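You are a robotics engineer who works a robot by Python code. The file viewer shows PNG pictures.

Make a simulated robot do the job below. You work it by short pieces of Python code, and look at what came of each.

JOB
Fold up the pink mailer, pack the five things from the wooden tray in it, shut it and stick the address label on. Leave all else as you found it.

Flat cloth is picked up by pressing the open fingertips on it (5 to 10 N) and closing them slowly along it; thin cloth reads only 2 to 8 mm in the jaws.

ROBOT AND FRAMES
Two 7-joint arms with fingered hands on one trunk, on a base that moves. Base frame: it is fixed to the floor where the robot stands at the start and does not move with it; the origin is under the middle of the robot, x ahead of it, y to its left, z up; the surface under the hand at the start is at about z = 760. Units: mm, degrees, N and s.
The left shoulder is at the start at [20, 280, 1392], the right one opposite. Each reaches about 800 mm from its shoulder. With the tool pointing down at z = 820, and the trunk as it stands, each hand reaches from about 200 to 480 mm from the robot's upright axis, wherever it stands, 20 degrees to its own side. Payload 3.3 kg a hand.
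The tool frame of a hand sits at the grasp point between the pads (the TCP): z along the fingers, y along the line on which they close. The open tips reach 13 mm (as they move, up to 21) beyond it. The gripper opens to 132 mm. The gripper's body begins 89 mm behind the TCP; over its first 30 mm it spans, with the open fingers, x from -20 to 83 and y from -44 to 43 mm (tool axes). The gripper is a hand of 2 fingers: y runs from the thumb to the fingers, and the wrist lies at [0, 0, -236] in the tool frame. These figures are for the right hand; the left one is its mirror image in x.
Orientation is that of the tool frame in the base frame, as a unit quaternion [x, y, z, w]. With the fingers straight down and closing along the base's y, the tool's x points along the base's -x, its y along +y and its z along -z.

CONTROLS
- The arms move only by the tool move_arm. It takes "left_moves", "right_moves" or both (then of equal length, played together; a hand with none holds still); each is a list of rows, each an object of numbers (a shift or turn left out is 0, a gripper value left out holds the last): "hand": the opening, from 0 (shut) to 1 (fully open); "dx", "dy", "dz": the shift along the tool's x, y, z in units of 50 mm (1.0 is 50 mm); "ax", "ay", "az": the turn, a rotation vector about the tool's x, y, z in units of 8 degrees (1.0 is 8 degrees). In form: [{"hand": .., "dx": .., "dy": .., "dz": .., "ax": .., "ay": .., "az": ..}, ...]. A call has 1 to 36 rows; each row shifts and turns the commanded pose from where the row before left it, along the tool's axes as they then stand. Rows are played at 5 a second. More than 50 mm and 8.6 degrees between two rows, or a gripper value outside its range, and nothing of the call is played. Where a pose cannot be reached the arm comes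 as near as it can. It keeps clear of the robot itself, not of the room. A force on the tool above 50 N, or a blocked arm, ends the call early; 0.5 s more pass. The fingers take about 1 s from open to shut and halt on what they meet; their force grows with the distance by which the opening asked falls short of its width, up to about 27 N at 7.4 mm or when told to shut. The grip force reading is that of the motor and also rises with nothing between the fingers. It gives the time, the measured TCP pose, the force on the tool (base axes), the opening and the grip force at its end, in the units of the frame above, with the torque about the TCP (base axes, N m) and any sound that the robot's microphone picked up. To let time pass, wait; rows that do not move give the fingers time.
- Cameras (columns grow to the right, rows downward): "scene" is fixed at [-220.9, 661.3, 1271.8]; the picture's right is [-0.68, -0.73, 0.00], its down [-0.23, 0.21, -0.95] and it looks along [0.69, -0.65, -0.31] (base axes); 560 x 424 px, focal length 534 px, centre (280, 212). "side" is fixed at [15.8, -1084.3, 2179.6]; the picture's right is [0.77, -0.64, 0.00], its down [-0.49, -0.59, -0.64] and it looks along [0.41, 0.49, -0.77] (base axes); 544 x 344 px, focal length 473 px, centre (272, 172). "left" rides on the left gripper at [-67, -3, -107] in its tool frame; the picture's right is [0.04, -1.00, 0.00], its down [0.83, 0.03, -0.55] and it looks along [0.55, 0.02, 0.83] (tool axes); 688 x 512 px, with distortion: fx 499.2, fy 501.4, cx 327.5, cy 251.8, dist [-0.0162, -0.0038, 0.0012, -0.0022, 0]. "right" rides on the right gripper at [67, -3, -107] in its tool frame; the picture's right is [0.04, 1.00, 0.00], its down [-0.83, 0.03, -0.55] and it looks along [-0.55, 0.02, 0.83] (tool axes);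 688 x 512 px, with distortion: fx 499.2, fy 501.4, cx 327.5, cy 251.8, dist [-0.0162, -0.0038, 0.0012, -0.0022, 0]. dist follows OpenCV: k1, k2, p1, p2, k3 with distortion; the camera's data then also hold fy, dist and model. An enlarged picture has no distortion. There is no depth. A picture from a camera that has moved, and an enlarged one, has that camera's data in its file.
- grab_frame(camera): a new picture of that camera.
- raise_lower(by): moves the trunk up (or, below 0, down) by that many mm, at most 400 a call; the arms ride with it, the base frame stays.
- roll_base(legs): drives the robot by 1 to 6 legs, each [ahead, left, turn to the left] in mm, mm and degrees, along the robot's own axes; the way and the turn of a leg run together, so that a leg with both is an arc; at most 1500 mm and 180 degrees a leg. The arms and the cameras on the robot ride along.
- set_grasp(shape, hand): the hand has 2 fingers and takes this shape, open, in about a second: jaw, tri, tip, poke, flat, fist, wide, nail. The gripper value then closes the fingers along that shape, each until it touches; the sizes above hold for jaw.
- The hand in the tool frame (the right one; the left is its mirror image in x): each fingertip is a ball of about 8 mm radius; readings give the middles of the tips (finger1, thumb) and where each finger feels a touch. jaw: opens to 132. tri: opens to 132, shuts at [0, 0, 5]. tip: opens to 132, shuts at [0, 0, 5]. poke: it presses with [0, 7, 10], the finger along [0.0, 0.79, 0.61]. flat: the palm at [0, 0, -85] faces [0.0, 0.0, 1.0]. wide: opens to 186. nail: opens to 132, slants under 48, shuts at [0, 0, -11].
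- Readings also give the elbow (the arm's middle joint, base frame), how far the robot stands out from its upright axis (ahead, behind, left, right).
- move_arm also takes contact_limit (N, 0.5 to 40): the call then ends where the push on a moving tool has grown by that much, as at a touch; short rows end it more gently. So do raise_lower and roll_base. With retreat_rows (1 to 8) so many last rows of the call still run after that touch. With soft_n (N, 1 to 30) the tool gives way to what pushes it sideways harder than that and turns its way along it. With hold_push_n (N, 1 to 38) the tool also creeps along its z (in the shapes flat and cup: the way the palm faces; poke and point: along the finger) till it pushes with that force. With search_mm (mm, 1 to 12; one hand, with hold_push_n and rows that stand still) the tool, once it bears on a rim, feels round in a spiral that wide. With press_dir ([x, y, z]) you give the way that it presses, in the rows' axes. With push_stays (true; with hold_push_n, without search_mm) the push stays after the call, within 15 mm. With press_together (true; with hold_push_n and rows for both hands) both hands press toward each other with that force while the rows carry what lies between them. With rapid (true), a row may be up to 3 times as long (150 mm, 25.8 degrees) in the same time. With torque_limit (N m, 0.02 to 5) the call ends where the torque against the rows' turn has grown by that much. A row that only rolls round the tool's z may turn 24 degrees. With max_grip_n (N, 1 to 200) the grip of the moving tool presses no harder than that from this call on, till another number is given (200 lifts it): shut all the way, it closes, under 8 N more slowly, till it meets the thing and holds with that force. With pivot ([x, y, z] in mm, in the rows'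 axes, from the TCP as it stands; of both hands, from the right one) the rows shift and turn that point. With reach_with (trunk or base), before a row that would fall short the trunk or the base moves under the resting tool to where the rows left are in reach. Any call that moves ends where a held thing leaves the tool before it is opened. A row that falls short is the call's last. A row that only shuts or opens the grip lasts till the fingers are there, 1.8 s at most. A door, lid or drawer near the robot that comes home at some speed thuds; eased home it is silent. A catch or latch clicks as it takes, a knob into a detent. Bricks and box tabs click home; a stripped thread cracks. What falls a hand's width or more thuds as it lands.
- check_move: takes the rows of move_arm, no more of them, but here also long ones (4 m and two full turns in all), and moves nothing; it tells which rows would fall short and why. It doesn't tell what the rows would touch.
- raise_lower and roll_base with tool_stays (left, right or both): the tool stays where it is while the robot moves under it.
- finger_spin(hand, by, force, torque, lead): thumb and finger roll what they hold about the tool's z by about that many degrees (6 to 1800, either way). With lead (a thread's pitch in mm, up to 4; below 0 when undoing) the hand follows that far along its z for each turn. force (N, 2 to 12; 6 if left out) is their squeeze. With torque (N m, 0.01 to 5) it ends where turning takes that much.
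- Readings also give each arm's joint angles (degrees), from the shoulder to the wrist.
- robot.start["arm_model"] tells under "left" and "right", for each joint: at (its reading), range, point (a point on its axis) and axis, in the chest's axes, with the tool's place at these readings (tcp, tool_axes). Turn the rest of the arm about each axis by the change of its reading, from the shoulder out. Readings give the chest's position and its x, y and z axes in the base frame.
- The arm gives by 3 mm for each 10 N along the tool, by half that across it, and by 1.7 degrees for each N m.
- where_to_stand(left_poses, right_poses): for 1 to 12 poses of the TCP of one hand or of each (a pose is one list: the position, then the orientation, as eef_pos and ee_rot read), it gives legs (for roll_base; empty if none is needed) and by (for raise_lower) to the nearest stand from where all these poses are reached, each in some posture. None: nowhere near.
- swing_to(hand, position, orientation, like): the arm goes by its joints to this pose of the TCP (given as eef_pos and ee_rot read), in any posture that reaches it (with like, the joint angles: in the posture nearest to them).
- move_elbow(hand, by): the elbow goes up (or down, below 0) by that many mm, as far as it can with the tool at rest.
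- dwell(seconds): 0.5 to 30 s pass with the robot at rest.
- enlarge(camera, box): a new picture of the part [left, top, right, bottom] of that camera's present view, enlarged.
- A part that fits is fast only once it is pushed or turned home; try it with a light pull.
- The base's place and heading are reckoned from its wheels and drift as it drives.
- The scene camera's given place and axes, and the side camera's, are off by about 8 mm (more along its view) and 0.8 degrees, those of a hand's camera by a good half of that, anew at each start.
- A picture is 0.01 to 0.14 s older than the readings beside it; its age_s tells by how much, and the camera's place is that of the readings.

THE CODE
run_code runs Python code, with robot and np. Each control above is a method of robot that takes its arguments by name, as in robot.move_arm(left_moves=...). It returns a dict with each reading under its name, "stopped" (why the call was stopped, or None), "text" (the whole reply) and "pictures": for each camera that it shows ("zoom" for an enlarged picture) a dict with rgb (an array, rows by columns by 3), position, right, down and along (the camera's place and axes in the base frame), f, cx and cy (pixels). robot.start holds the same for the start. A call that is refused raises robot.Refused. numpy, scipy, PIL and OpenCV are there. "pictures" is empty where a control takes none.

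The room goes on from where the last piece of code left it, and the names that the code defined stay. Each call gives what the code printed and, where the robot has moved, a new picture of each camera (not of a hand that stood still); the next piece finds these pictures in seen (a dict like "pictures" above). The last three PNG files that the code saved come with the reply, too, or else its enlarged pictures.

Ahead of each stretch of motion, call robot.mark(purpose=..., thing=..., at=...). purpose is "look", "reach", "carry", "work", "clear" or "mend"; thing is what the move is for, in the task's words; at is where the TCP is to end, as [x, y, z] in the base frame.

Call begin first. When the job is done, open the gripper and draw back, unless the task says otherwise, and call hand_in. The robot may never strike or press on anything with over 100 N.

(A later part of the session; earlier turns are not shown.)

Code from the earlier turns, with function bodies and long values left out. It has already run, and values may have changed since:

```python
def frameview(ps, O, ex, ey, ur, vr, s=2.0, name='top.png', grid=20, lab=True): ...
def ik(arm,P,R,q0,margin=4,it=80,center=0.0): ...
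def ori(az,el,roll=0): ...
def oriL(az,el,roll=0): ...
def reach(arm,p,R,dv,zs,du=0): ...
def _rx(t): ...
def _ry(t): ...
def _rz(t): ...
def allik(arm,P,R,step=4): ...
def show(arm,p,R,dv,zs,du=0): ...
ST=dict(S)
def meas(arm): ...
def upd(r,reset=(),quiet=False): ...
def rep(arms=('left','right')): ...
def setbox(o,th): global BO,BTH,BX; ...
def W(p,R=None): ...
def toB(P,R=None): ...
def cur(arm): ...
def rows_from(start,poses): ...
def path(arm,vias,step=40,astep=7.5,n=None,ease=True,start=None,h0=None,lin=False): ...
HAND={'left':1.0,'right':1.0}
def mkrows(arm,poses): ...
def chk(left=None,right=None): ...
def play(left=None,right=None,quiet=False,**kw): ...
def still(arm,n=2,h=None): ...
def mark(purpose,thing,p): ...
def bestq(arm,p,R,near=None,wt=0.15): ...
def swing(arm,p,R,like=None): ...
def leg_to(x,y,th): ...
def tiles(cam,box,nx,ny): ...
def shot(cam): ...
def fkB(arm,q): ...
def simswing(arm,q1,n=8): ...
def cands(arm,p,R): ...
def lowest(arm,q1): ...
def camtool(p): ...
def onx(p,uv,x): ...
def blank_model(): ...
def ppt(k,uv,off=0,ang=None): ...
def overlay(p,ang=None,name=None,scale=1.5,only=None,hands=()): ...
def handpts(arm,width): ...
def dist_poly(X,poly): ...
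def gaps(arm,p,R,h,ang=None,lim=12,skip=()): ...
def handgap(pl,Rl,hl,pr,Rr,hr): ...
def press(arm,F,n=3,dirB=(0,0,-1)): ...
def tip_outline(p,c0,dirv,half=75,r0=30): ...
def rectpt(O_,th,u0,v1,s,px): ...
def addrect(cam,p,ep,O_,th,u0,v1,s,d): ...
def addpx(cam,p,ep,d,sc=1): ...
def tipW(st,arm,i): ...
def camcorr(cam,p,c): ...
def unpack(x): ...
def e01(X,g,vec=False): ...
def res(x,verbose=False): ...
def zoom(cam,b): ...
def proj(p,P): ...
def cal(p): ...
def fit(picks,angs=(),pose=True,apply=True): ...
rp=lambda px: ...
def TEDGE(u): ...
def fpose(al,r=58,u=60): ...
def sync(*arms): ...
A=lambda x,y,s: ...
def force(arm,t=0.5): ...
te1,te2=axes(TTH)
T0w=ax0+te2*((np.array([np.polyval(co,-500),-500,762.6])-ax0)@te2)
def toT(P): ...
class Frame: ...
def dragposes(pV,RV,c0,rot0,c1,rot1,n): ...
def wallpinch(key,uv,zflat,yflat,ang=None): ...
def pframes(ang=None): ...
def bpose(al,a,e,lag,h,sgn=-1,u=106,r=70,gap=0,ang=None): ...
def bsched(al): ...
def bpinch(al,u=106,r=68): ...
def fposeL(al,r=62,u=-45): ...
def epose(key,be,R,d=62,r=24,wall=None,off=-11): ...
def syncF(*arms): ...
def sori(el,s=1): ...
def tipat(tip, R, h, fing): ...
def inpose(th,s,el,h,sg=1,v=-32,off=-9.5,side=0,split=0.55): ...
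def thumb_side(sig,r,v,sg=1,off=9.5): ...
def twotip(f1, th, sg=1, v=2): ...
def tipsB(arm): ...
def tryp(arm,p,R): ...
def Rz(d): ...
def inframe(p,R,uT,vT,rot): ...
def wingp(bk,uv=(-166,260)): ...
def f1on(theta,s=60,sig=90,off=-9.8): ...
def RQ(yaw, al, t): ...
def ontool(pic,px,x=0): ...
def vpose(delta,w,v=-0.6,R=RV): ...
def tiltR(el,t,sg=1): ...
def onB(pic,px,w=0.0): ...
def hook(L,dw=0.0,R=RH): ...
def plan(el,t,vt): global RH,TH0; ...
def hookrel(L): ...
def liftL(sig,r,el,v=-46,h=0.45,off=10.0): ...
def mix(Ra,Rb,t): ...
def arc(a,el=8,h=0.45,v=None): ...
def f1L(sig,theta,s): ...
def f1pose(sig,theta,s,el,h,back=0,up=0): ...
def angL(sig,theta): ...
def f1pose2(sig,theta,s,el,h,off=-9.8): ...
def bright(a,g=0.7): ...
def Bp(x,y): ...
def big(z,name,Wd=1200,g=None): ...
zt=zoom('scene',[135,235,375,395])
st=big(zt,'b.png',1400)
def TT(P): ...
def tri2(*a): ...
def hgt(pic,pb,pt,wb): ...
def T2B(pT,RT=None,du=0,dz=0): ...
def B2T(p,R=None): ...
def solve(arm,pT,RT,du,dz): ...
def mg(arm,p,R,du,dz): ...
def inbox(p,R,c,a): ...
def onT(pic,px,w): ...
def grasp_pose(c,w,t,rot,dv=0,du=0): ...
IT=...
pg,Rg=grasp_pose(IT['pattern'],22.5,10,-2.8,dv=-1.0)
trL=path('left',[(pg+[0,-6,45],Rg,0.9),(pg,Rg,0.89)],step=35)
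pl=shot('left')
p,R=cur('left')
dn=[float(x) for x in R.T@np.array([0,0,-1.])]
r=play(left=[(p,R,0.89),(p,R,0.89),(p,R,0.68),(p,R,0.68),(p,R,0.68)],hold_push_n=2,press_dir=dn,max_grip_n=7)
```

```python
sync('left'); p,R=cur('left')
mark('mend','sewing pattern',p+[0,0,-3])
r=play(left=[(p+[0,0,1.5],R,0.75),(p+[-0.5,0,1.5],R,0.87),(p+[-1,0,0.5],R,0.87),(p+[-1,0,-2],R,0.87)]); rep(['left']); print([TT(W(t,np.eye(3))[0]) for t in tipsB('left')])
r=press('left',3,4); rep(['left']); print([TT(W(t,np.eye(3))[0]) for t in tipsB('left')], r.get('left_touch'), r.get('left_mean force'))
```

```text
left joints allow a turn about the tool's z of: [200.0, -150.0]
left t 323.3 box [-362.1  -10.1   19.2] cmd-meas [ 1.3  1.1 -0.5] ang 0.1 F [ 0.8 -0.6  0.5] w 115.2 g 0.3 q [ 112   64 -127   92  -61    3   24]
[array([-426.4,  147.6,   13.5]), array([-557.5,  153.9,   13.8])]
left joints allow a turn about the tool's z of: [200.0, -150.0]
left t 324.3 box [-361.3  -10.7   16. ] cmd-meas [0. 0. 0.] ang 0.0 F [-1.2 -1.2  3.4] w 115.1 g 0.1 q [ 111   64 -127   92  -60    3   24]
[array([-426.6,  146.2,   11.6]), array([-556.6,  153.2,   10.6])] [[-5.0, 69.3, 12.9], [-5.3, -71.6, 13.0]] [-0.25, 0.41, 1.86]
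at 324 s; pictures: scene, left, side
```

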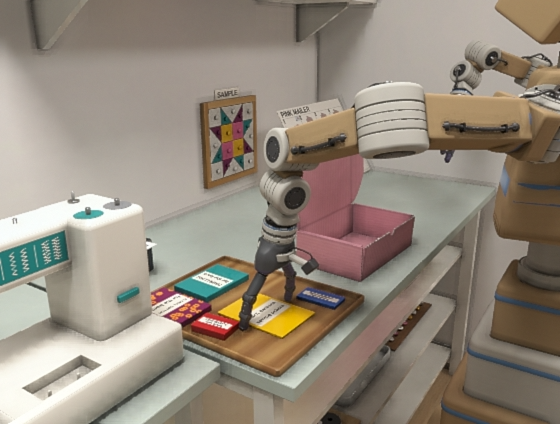

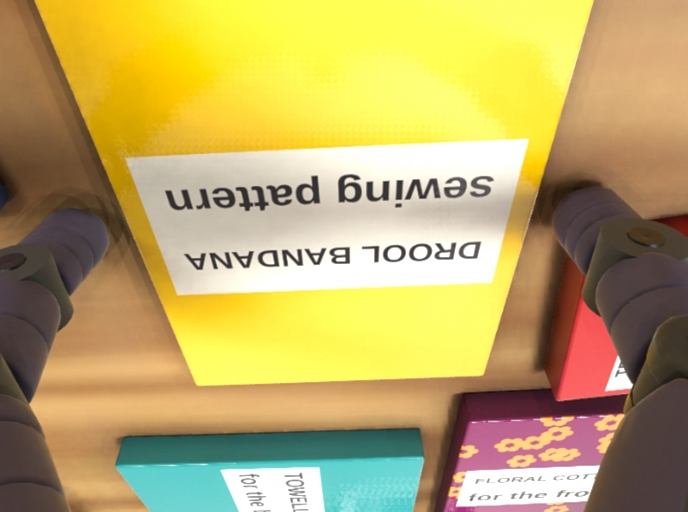

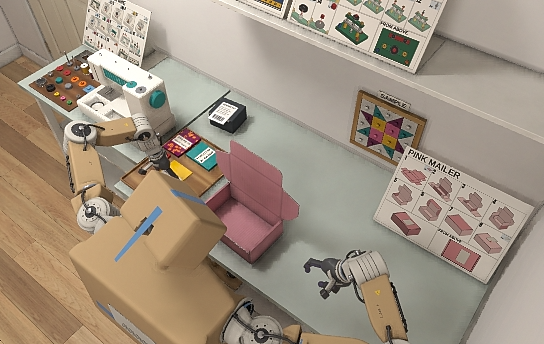

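```python
p,R=cur('left')
r=play(left=[(p,R,0.70),(p,R,0.70),(p,R,0.70)],hold_push_n=3,press_dir=dn,max_grip_n=7); rep(['left'])
print([TT(W(t,np.eye(3))[0]) for t in tipsB('left')], r.get('left_touch'), r.get('left_fingertips'))
```

```text
left joints allow a turn about the tool's z of: [200.0, -150.0]
left t 325.5 box [-361.2   -8.5   17.3] cmd-meas [0. 0. 0.] ang 0.0 F [ 0.1 -0.   2.9] w 99.5 g 4.7 q [ 112   64 -126   92  -61    3   24]
[array([-433.5,  148.3,   11.9]), array([-547.9,  154.6,   12.7])] [[-0.5, 54.1, 10.4], [-0.5, -52.8, 9.2]] [[-0.6, 57.3, 5.5], [-0.1, -57.3, 4.5]]
at 326 s; pictures: scene, left, side
```

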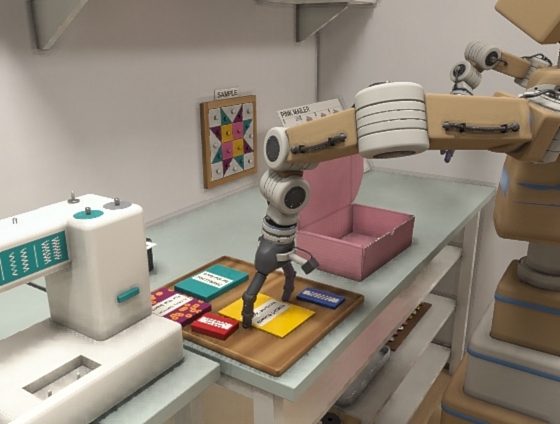

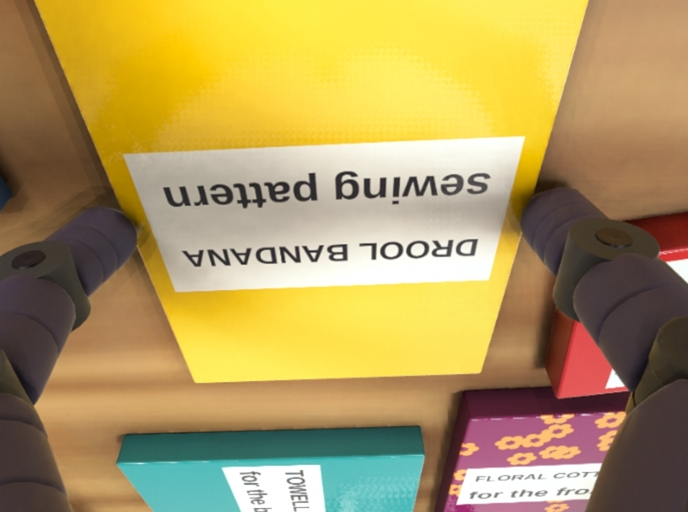

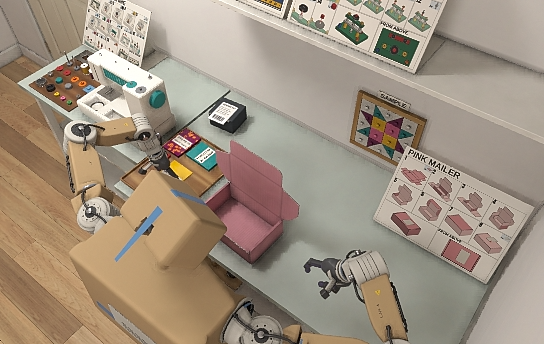

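```python
p,R=cur('left')
mark('carry','sewing pattern',np.array([0,-2,14.]))
r=play(left=[(p+[0,0,z],R,0.70) for z in (3,9,18,30)]); rep(['left']); print(r.get('left_touch'))
pr=shot('right'); overlay(pr,None,'ovr.png',1.5)
z3=zoom('scene',[290,170,420,290]); overlay(z3,None,'z.png',1.9)
```

```text
STOPPED: stopped in row 4 (left hand): the held thing left the tool; the commanded pose is now the measured one
left joints allow a turn about the tool's z of: [200.0, -150.0]|stopped in row 4 (left hand): the held thing left the tool; the commanded pose is now the measured one
left t 326.6 box [-362.2   -9.8   25.8] cmd-meas [0. 0. 0.] ang 0.0 F [-0.6 -0.1  0.3] w 89.2 g 0.1 q [ 111   65 -123   92  -64    3   23]
None
at 327 s; pictures: scene, left, side, ovr.png, z.png
```

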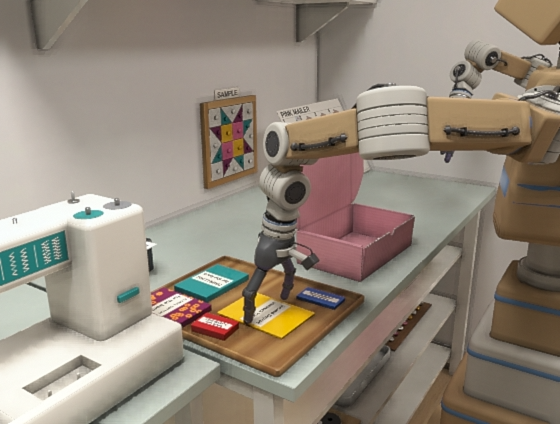

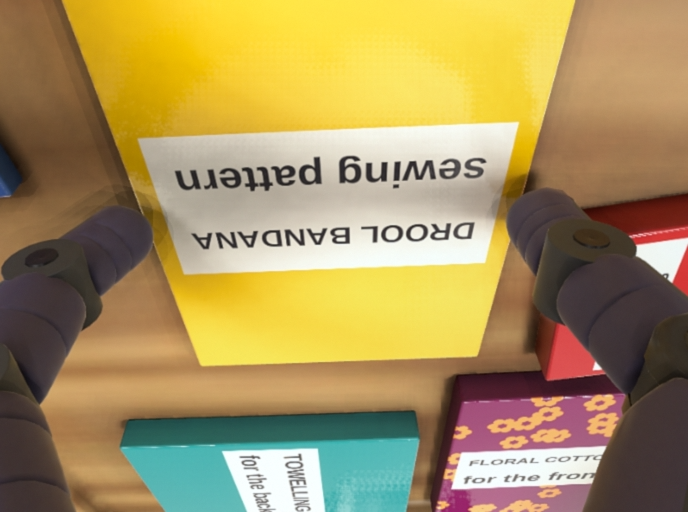

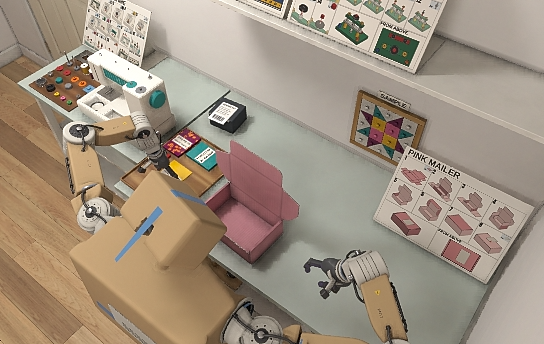

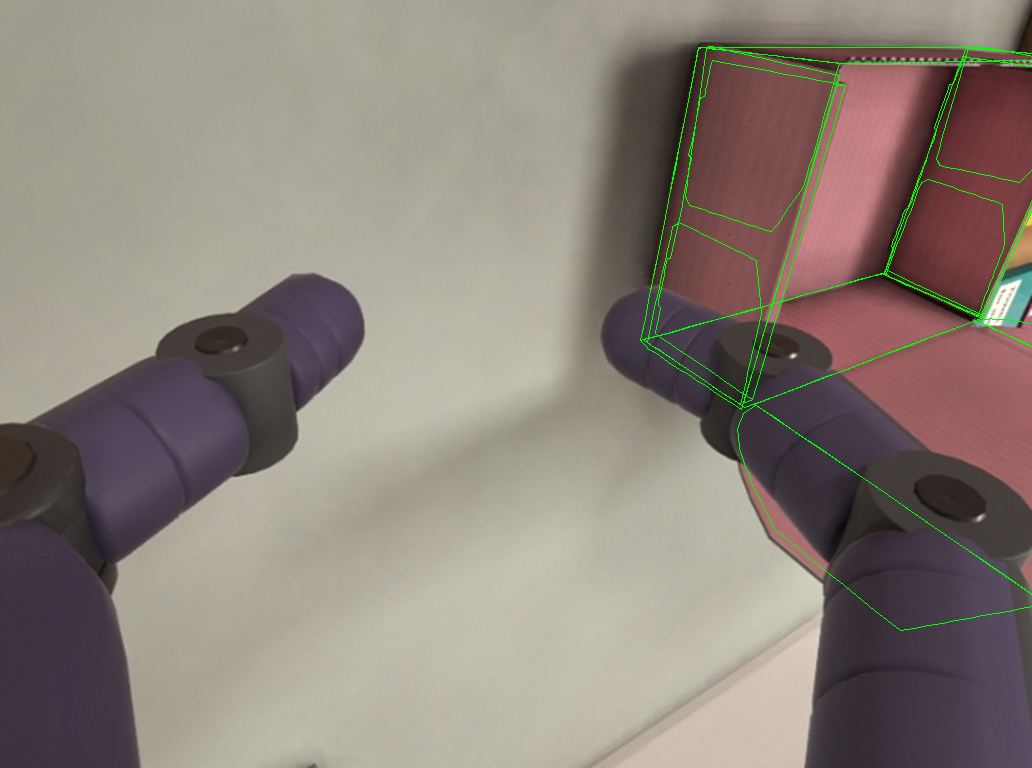

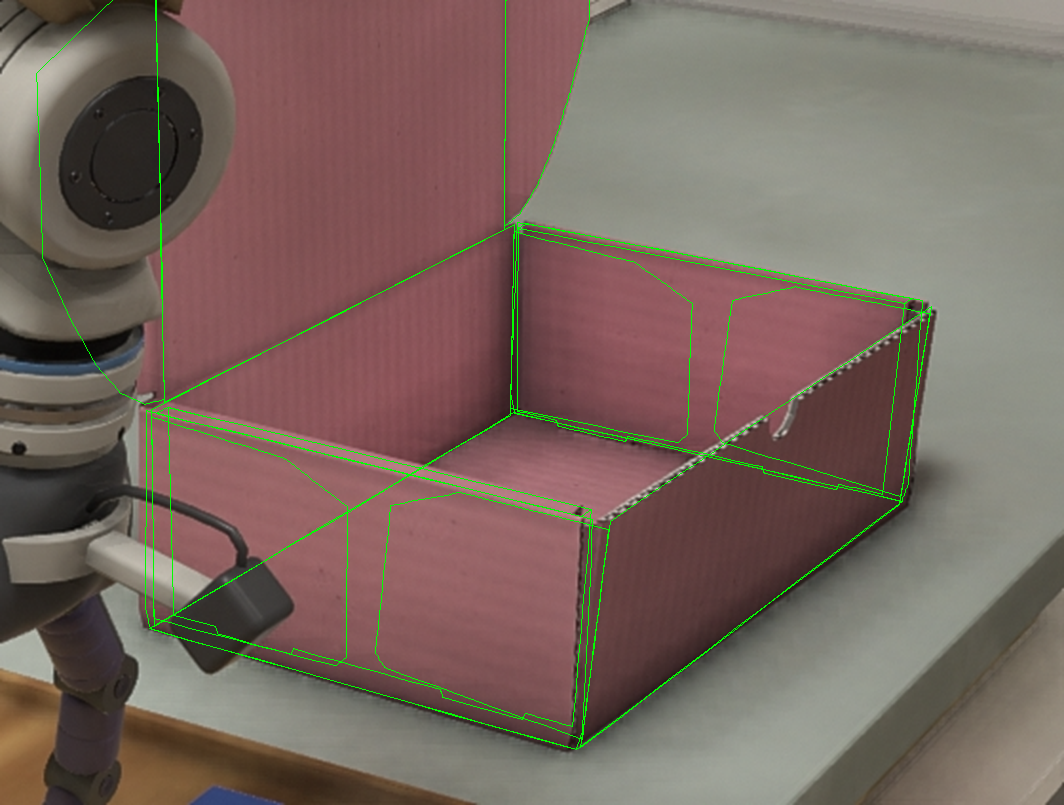

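```python
z=zoom('scene',[262,345,322,390]); big(z,'a.png',900)
z=zoom('scene',[205,250,255,287]); big(z,'b.png',900)
z=zoom('scene',[238,290,300,336]); big(z,'c.png',1000,0.7)
```

```text
at 327 s; pictures: a.png, b.png, c.png
```

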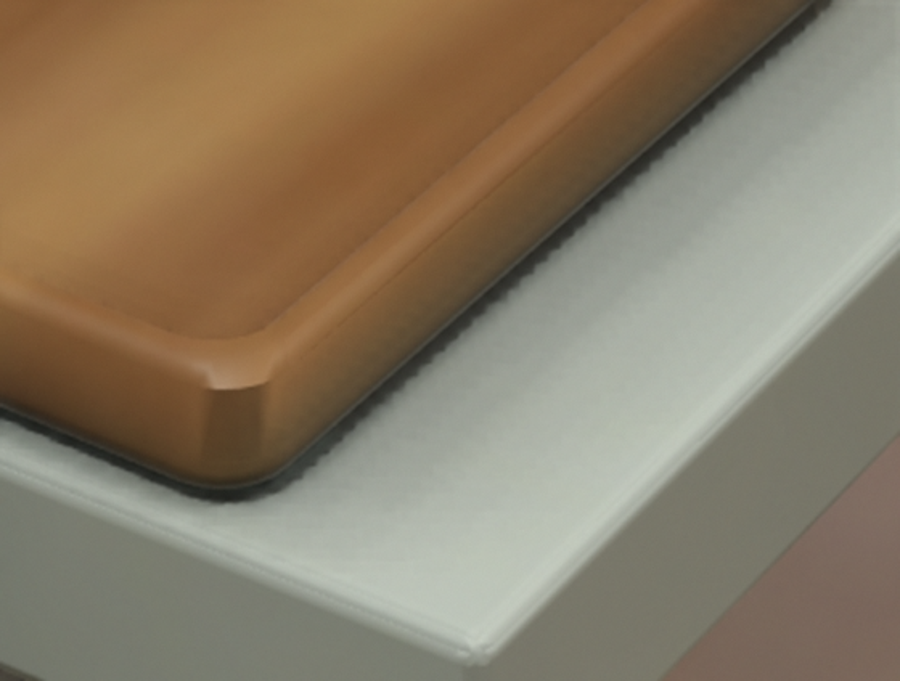

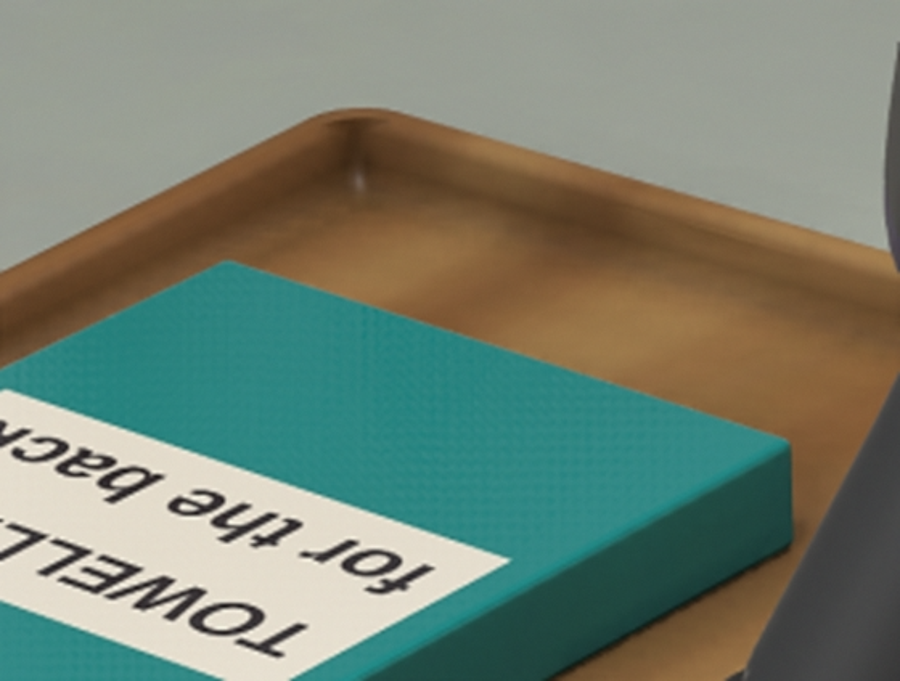

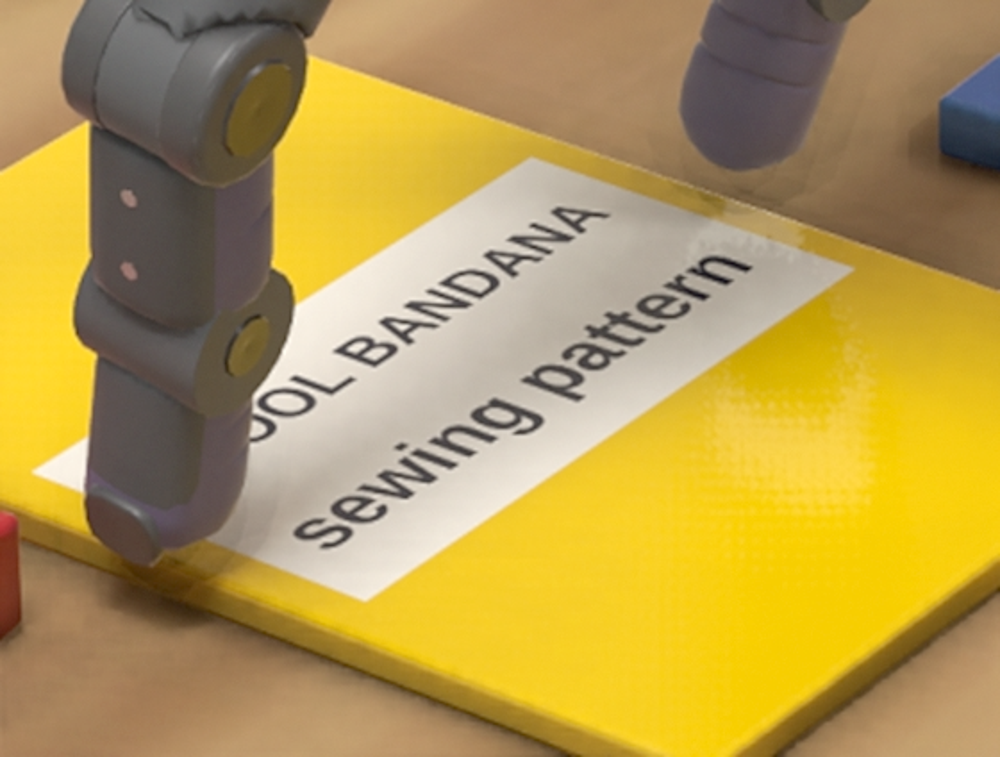

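```python
pl=shot('left')
c=np.array([onT(pl,np.array(q),7.8)[:2] for q in [(201,365),(478,356),(63,2),(575,2)]]); print(c)
d=(c[0]-c[2])+(c[1]-c[3]); rot=np.degrees(np.arctan2(-d[0],d[1])); mid=(c[0]+c[1])/2; e=np.array([-np.sin(np.radians(rot)),np.cos(np.radians(rot))]); ctr=mid-e*73.5
print(rot,ctr,np.linalg.norm(c[0]-c[1]), TT(meas('left')[0]))
print(mg('left',(-130,144,14),tiltR(90,0,-1),0,0),mg('left',(-130,144,120),tiltR(90,0,-1),0,0))
pg,Rg=grasp_pose(ctr,16.5,0,rot)
p,R=cur('left')
tr=[(p*0.6+pg*0.4+[0,0,3],mix(R,Rg,.45),0.80),(pg+[0,0,7],mix(R,Rg,.9),0.84),(pg+[0,0,3],Rg,0.84),(pg,Rg,0.84)]
mark('mend','sewing pattern',pg)
r=play(left=tr); rep(['left'])
r=press('left',5,3); rep(['left']); print([TT(W(t,np.eye(3))[0]) for t in tipsB('left')], r.get('left_touch'), r.get('left_fingertips'))
```

```text
[[-440.3  224.3]
 [-544.8  229.7]
 [-447.    95.5]
 [-550.6  105.3]]
-2.8262885177186274 [-496.1741408   153.58940401] 104.63942851525894 [-491.8  149.8   25.8]
23 21
left joints allow a turn about the tool's z of: [200.0, -160.0]
left t 327.7 box [-366.6   -6.2   17.4] cmd-meas [-0.1  0.1 -0.9] ang 0.3 F [0.  0.6 0.1] w 111.1 g 0.0 q [ 107   54 -125   76  -70   14   18]
left joints allow a turn about the tool's z of: [200.0, -160.0]
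left t 328.6 box [-365.8   -6.9   17. ] cmd-meas [0. 0. 0.] ang 0.0 F [-2.3  0.1  3.8] w 111.0 g 0.1 q [ 107   54 -125   76  -69   14   18]
[array([-432.5,  149.9,   12.5]), array([-559. ,  155.6,   11.8])] [[0.8, 67.2, 13.3], [-0.3, -64.4, 13.1]] [[0.5, 62.8, 4.6], [-0.5, -63.8, 5.1]]
at 329 s; pictures: scene, left, side
```

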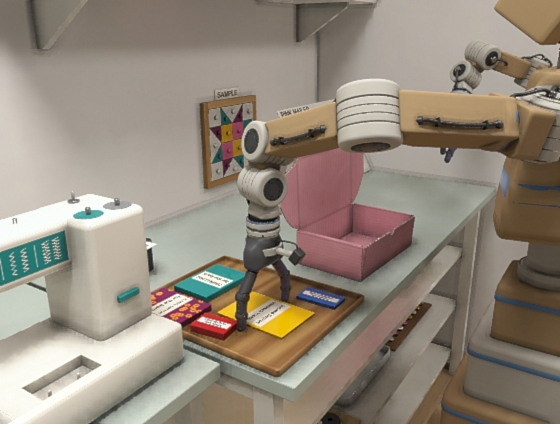

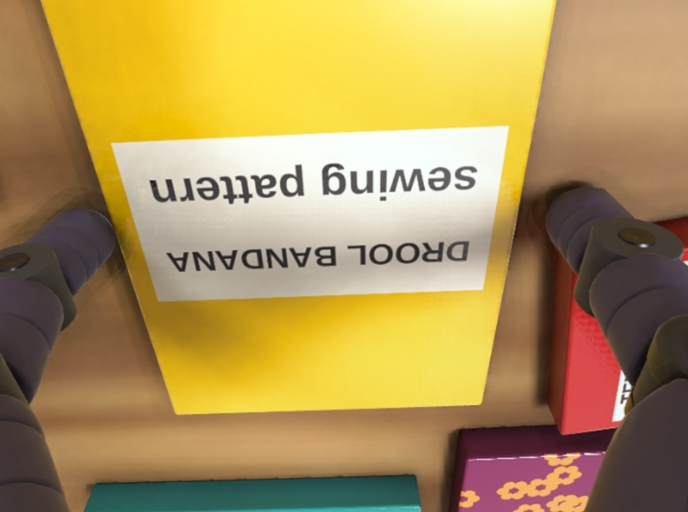

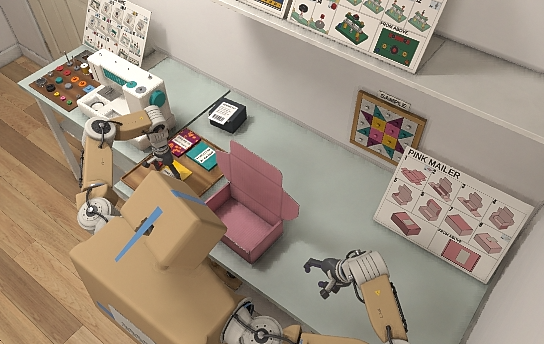

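```python
p,R=cur('left')
r=play(left=[(p+[0,0,-0.7],R,0.72)]*3,max_grip_n=3); rep(['left']); print(r.get('left_touch'), r.get('left_fingertips'))
w1=r['left_width']
if 98<w1<107:
    mark('carry','sewing pattern',p+[0,0,12])
    r=play(left=[(p+[0,0,z],R,0.72) for z in (4,10,14)]); rep(['left']); print(r.get('left_touch'), r.get('left_fingertips'))
z=zoom('scene',[225,285,325,345]); big(z,'c.png',1100,0.8)
```

```text
left joints allow a turn about the tool's z of: [200.0, -160.0]
left t 329.5 box [-365.3   -6.6   17. ] cmd-meas [-0.5 -0.3 -0.7] ang 0.3 F [0.8 0.3 7.1] w 104.3 g 3.3 q [ 107   54 -124   76  -69   14   18]
[[-0.9, 63.3, 13.1], [-1.0, -64.8, 12.8]] [[-0.3, 60.8, 5.3], [-0.4, -60.1, 4.5]]
STOPPED: stopped in row 3 (left hand): the held thing left the tool; the commanded pose is now the measured one
left joints allow a turn about the tool's z of: [190.0, -160.0]|stopped in row 3 (left hand): the held thing left the tool; the commanded pose is now the measured one
left t 330.7 box [-367.7   -6.6   25.9] cmd-meas [0. 0. 0.] ang 0.0 F [ 0.7 -0.1  0. ] w 91.0 g 2.6 q [ 108   54 -124   76  -71   14   18]
None [[-0.2, 51.6, 6.0], [0.9, -52.7, 4.4]]
at 331 s; pictures: scene, left, side, c.png
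```

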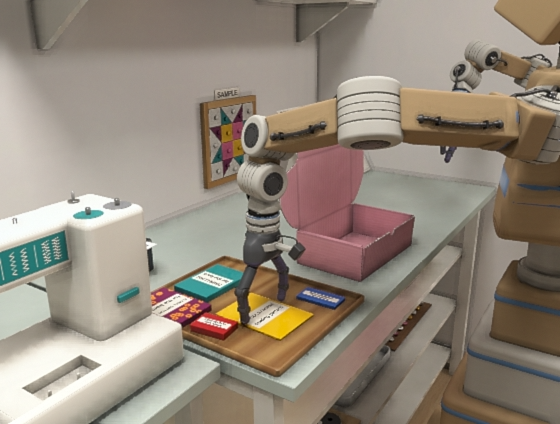

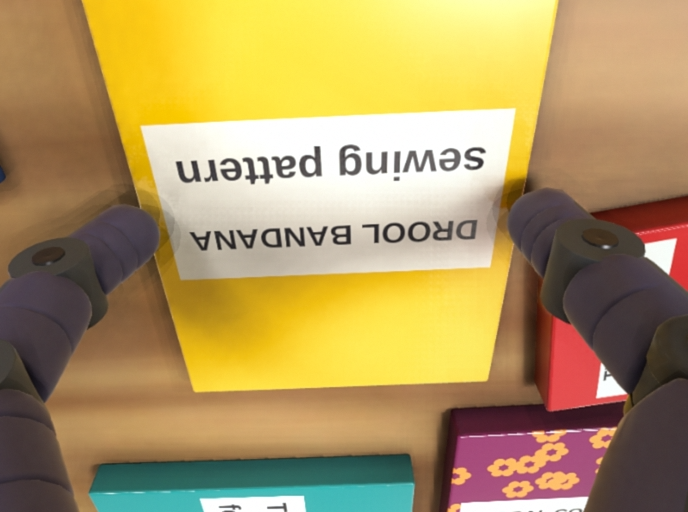

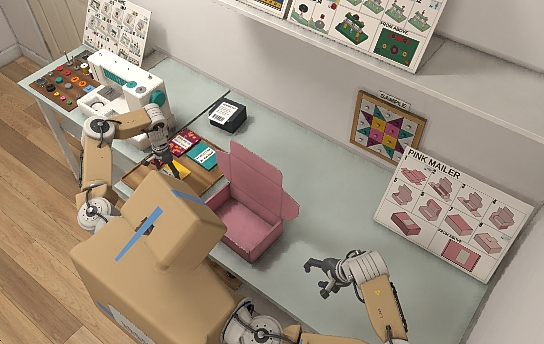

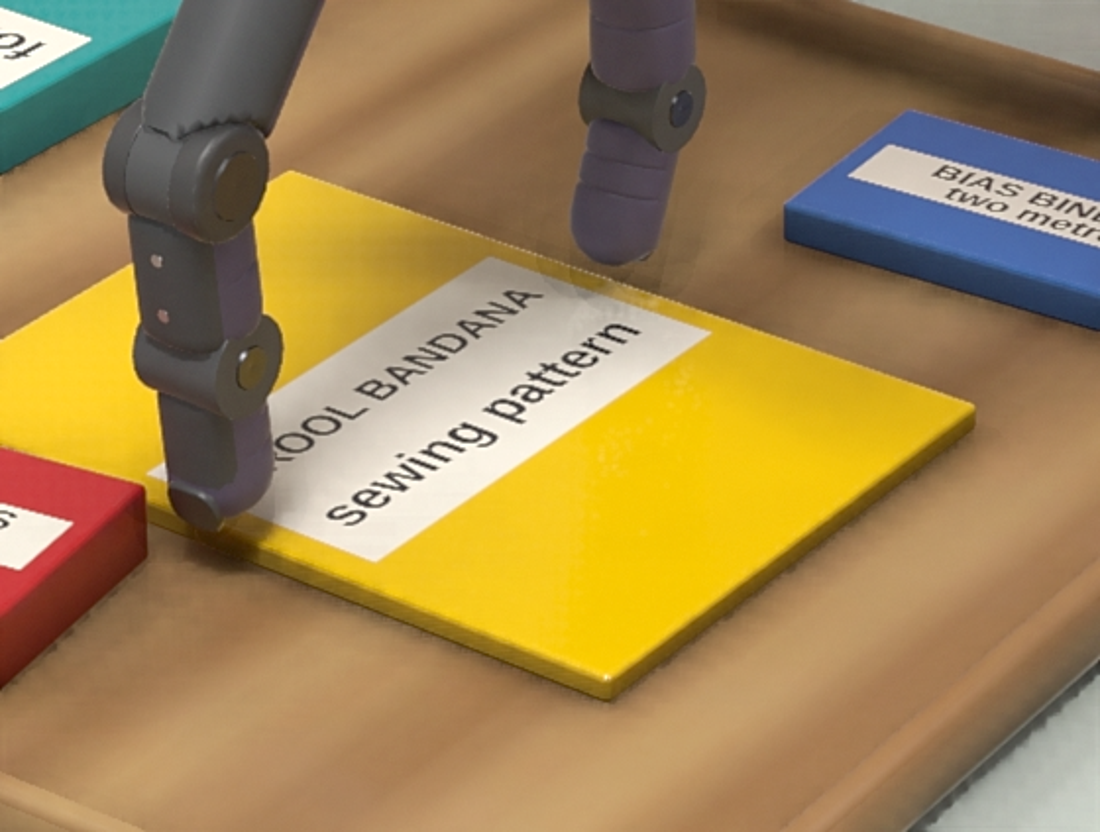

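```python
sync('left'); p,R=cur('left'); print(p)
pg=np.array([p[0],p[1],17.9])
mark('mend','sewing pattern',pg)
r=play(left=[(p+[0,0,-1],R,0.80),(p+[0,0,-3],R,0.825),(pg+[0,0,1.5],R,0.825),(pg,R,0.825),(pg,R,0.825)],max_grip_n=8); rep(['left']); print(r.get('left_touch'),r.get('left_mean force'))
r=press('left',2,3); rep(['left']); print(r.get('left_touch'),r.get('left_mean force'), r.get('left_fingertips'))
p,R=cur('left')
r=play(left=[(p,R,0.72)]*5,max_grip_n=3.5); rep(['left']); print(r.get('left_touch'), r.get('left_fingertips'),r.get('left_mean force'))
z=zoom('scene',[225,285,325,345]); big(z,'c.png',1100,0.8)
```

```text
[-367.6825875    -6.63145951   25.9       ]
left joints allow a turn about the tool's z of: [190.0, -160.0]
left t 331.9 box [-366.9   -5.5   18.7] cmd-meas [-0.7 -1.2 -0.8] ang 0.0 F [ 0.6 -0.5  0.2] w 108.2 g 0.1 q [ 107   54 -124   76  -70   13   18]
None None
left joints allow a turn about the tool's z of: [200.0, -160.0]
left t 332.7 box [-366.5   -6.9   17. ] cmd-meas [0. 0. 0.] ang 0.0 F [-0.5 -0.1  2. ] w 108.3 g 0.1 q [ 107   54 -124   76  -70   13   18]
[[0.4, 67.2, 13.1], None] [-0.11, 0.13, 0.56] [[-0.3, 62.1, 4.5], [0.0, -62.2, 4.8]]
left joints allow a turn about the tool's z of: [200.0, -160.0]
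left t 334.0 box [-367.7   -6.2   16.9] cmd-meas [ 1.2 -0.6  0.1] ang 0.0 F [0.7 1.5 2.8] w 100.3 g 3.9 q [ 107   54 -124   76  -70   13   18]
[[-0.3, 55.4, 10.3], [0.0, -52.7, 8.8]] [[0.6, 58.8, 4.8], [-0.2, -58.2, 5.2]] [0.25, -0.67, 2.47]
at 334 s; pictures: scene, left, side, c.png
```

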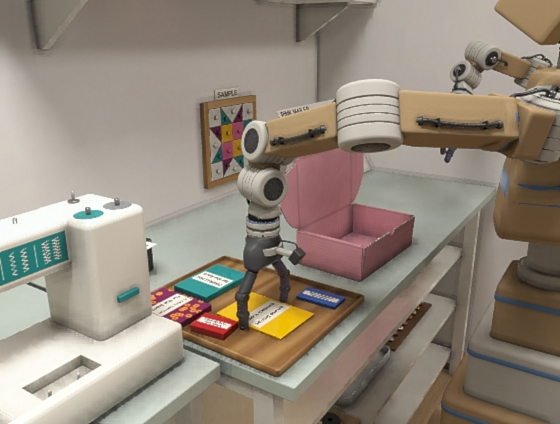

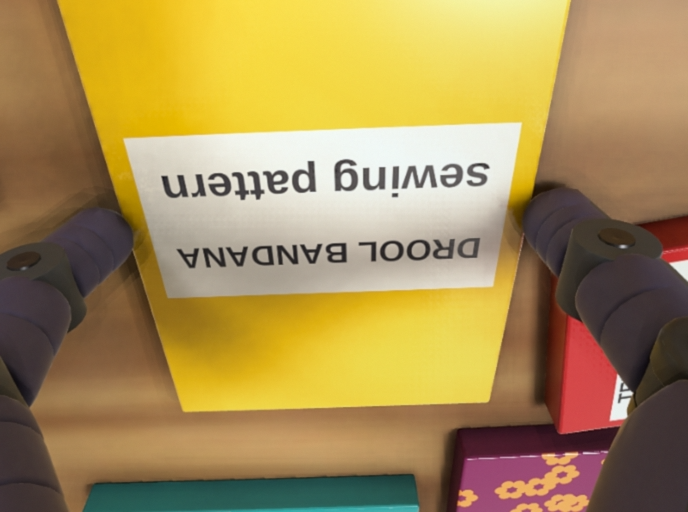

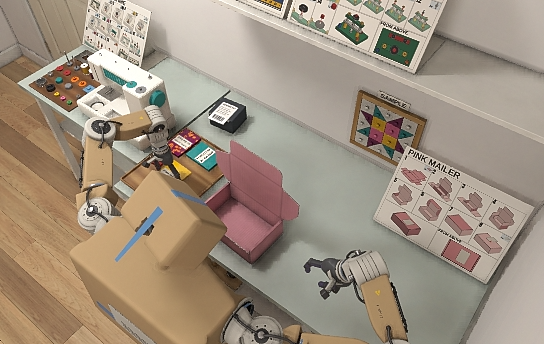

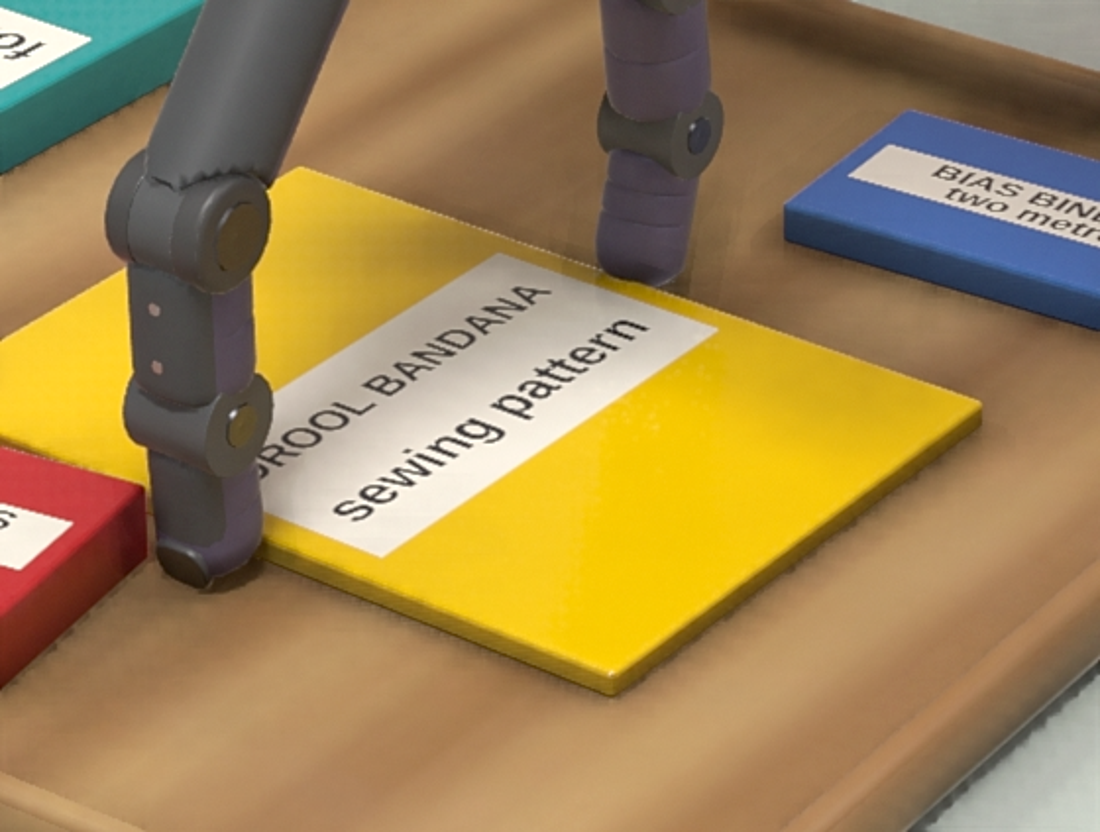

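```python
p,R=cur('left')
mark('carry','sewing pattern',np.array([0,-2,14.]))
r=play(left=[(p+[0,0,z],R,0.72) for z in (2,7,14)]); rep(['left']); print(r.get('left_touch'), r.get('left_fingertips'))
z=zoom('scene',[225,285,325,345]); big(z,'c.png',1100,0.8)
```

```text
STOPPED: stopped in row 3 (left hand): the held thing left the tool; the commanded pose is now the measured one
left joints allow a turn about the tool's z of: [190.0, -160.0]|stopped in row 3 (left hand): the held thing left the tool; the commanded pose is now the measured one
left t 335.3 box [-368.1   -7.    27.5] cmd-meas [0. 0. 0.] ang 0.0 F [-0.1 -0.2  0. ] w 92.0 g 0.0 q [ 108   54 -124   76  -71   14   18]
None [[-1.0, 54.6, 5.5], [0.2, -55.6, 5.1]]
at 335 s; pictures: scene, left, side, c.png
```

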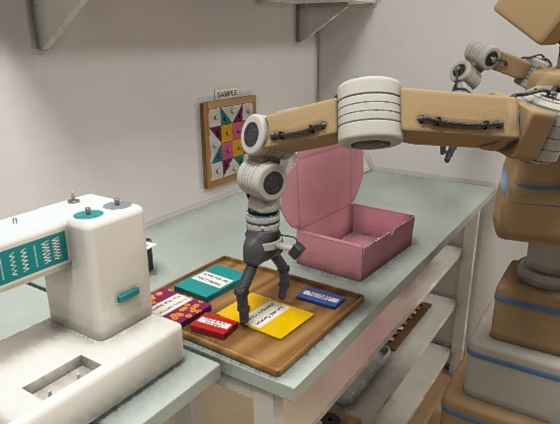

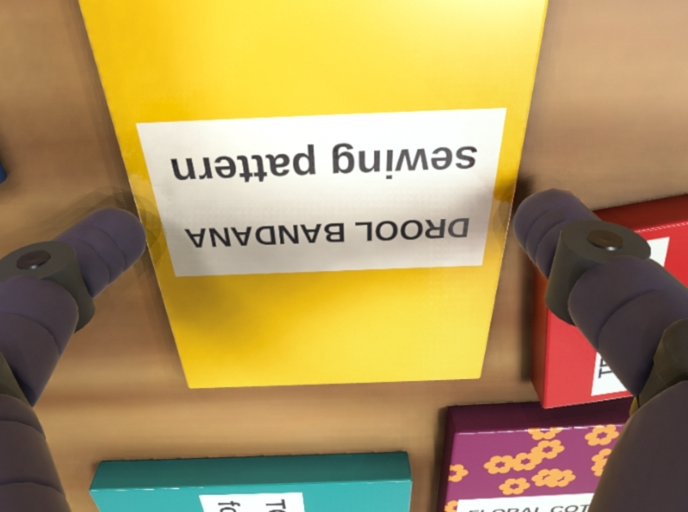

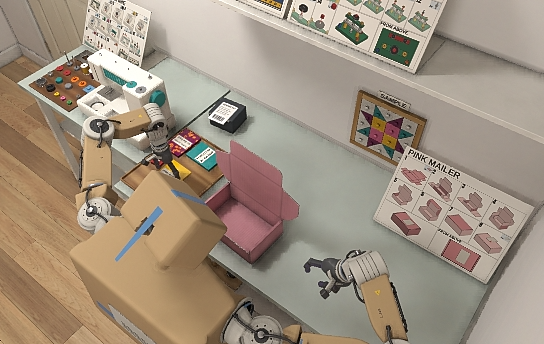

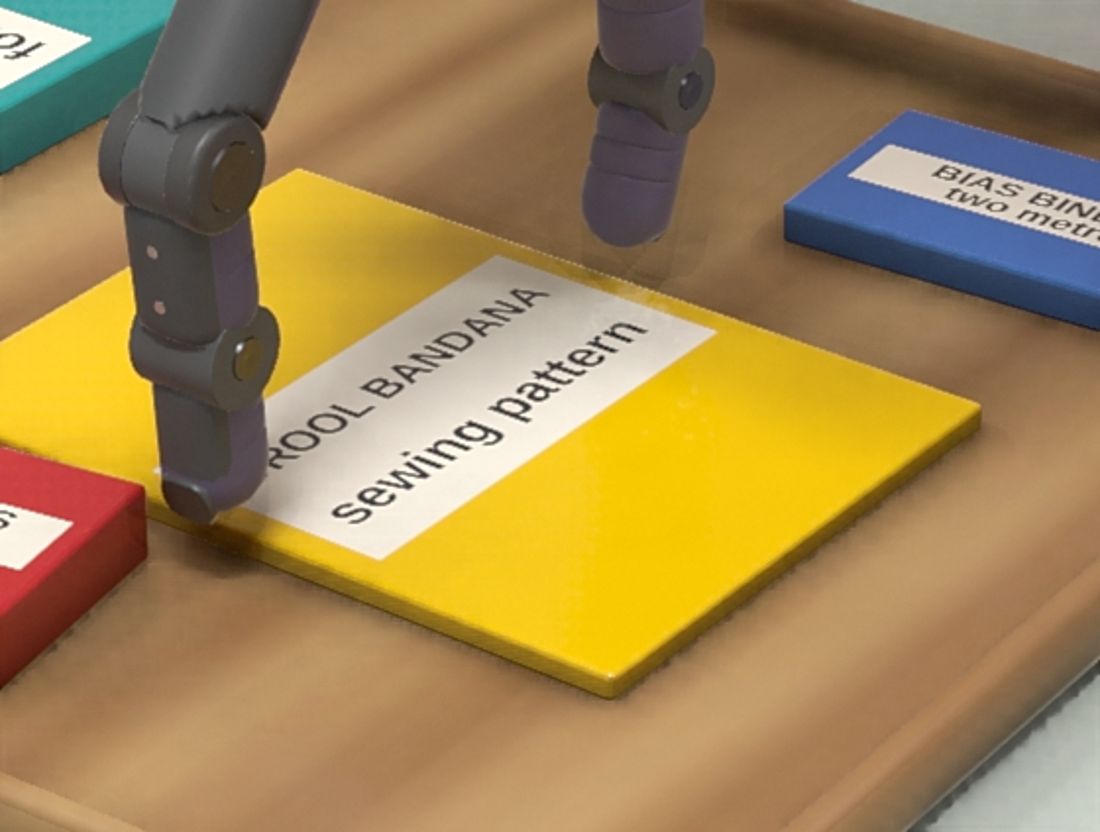

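```python
sync('left'); p,R=cur('left')
DU=3.0   # seen offset between hand camera and fingers
def wide_h(op): return op/186.
Rr=Rz(-3.0)
gapc=np.array([-524.7,318.0])
cT=gapc+Rr[:2,0]*78.3
pa_,Ra_=grasp_pose(cT,62,15,-3.0,dv=-8)
tr=path('left',[(p+[0,0,25],R,0.85),(pa_*0.5+p*0.5+[0,0,25],mix(R,Ra_,.5),0.95),(pa_,Ra_,1.0)],step=40)
chk(left=tr)
mark('reach','towelling',pa_)
r=play(left=tr,max_grip_n=10); rep(['left'])
r=robot.set_grasp(shape='wide',hand='left'); upd(r); HAND['left']=1.0; rep(['left']); print(r['left_fingertips'])
pl=shot('left')
frameview([cal(pl)],T0w+[0,0,17],te1,te2,(-660,-320),(230,420),s=3.2,name='top.png',grid=20)
```

```text
left_moves 6 every row is in reach
left fingertips at the last pose, as now bent (base frame): [[606.0, 6.0, 820.0], [585.0, 116.0, 820.0]]
left joints allow a turn about the tool's z of: [200.0, -190.0]
left t 337.1 box [-323.   146.6   64. ] cmd-meas [-0.9  1.5 -2. ] ang 0.2 F [1.3 0.3 0.2] w 131.8 g 0.0 q [ 104   35 -119   48  -62   18   16]
left t 338.0 box [-323.3  147.2   63.5] cmd-meas [-0.6  0.9 -1.5] ang 0.1 F [ 0.  -0.9 -0.2] w 185.3 g 0.1 q [ 103   35 -119   48  -62   18   15]
[[0.1, 99.3, -9.5], [-0.5, -100.1, -15.2]]
at 338 s; pictures: scene, left, side, top.png
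```

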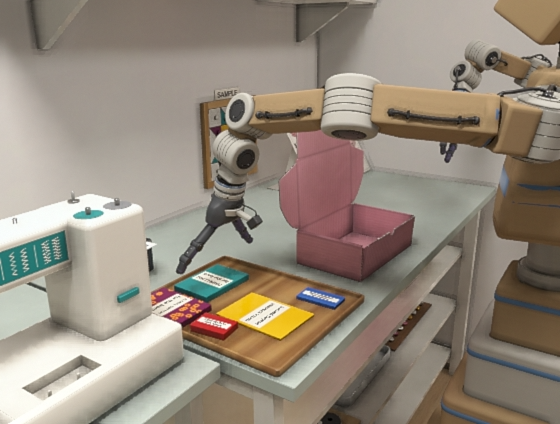

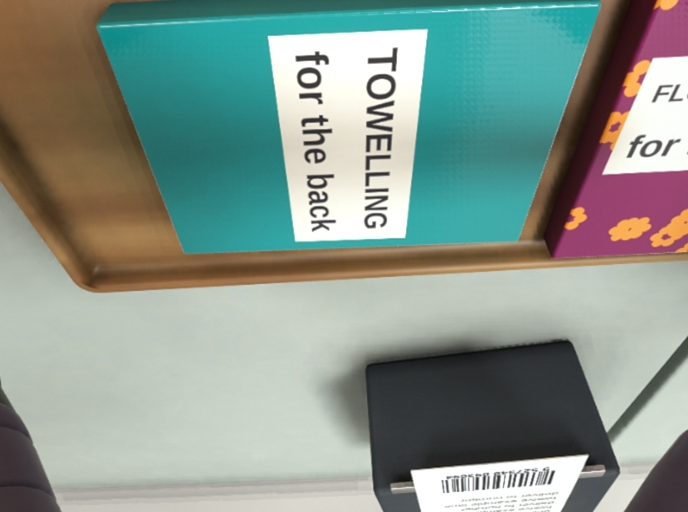

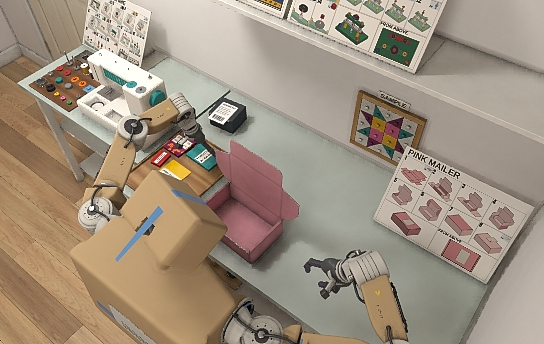

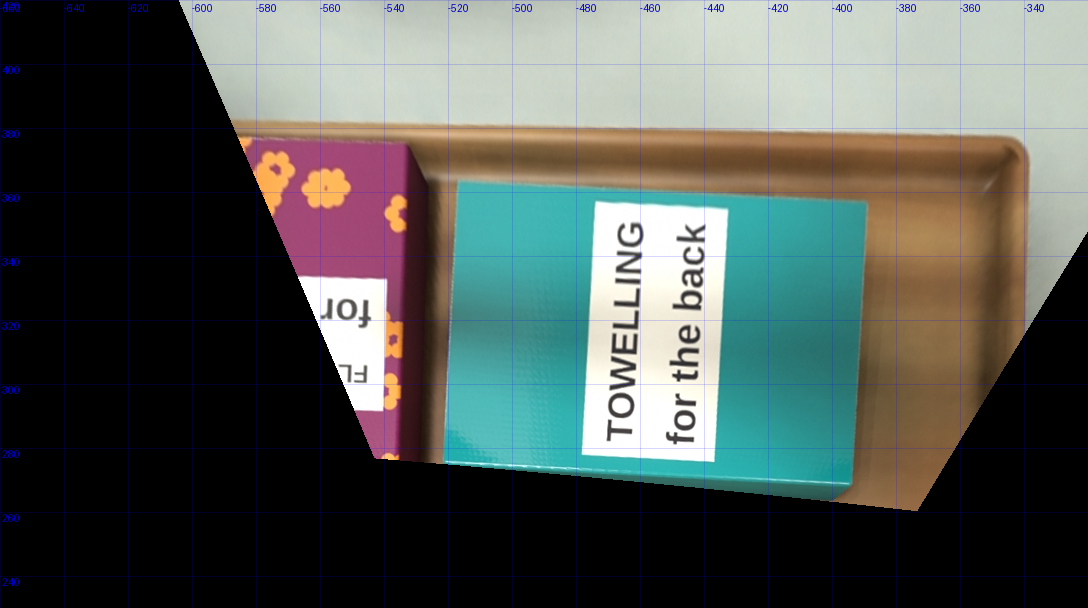

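```python
gapc=np.array([-523.8,319.0]); cT=gapc+Rr[:2,0]*78.3
pg,Rg=grasp_pose(cT,28,15,-3.0,dv=-1)
h=wide_h(140)
tr=path('left',[(pg,Rg,h)],n=3)+[(pg,Rg,h)]
r=play(left=tr); rep(['left']); print(r['left_fingertips'],[TT(W(t,np.eye(3))[0]) for t in tipsB('left')],r.get('left_touch'))
z=zoom('scene',[150,240,270,320]); big(z,'c.png',1100,0.8)
```

```text
left joints allow a turn about the tool's z of: [200.0, -190.0]
left t 339.8 box [-322.9  156.4   28. ] cmd-meas [-0.  -0.2  0. ] ang 0.2 F [0.3 0.  0. ] w 136.4 g 0.1 q [  98   32 -120   42  -58   20   14]
[[0.2, 77.9, 3.3], [-0.4, -78.2, 3.0]] [array([-367.8,  311.2,   24.6]), array([-523.7,  318.5,   25.3])] None
at 340 s; pictures: scene, left, side, c.png
```

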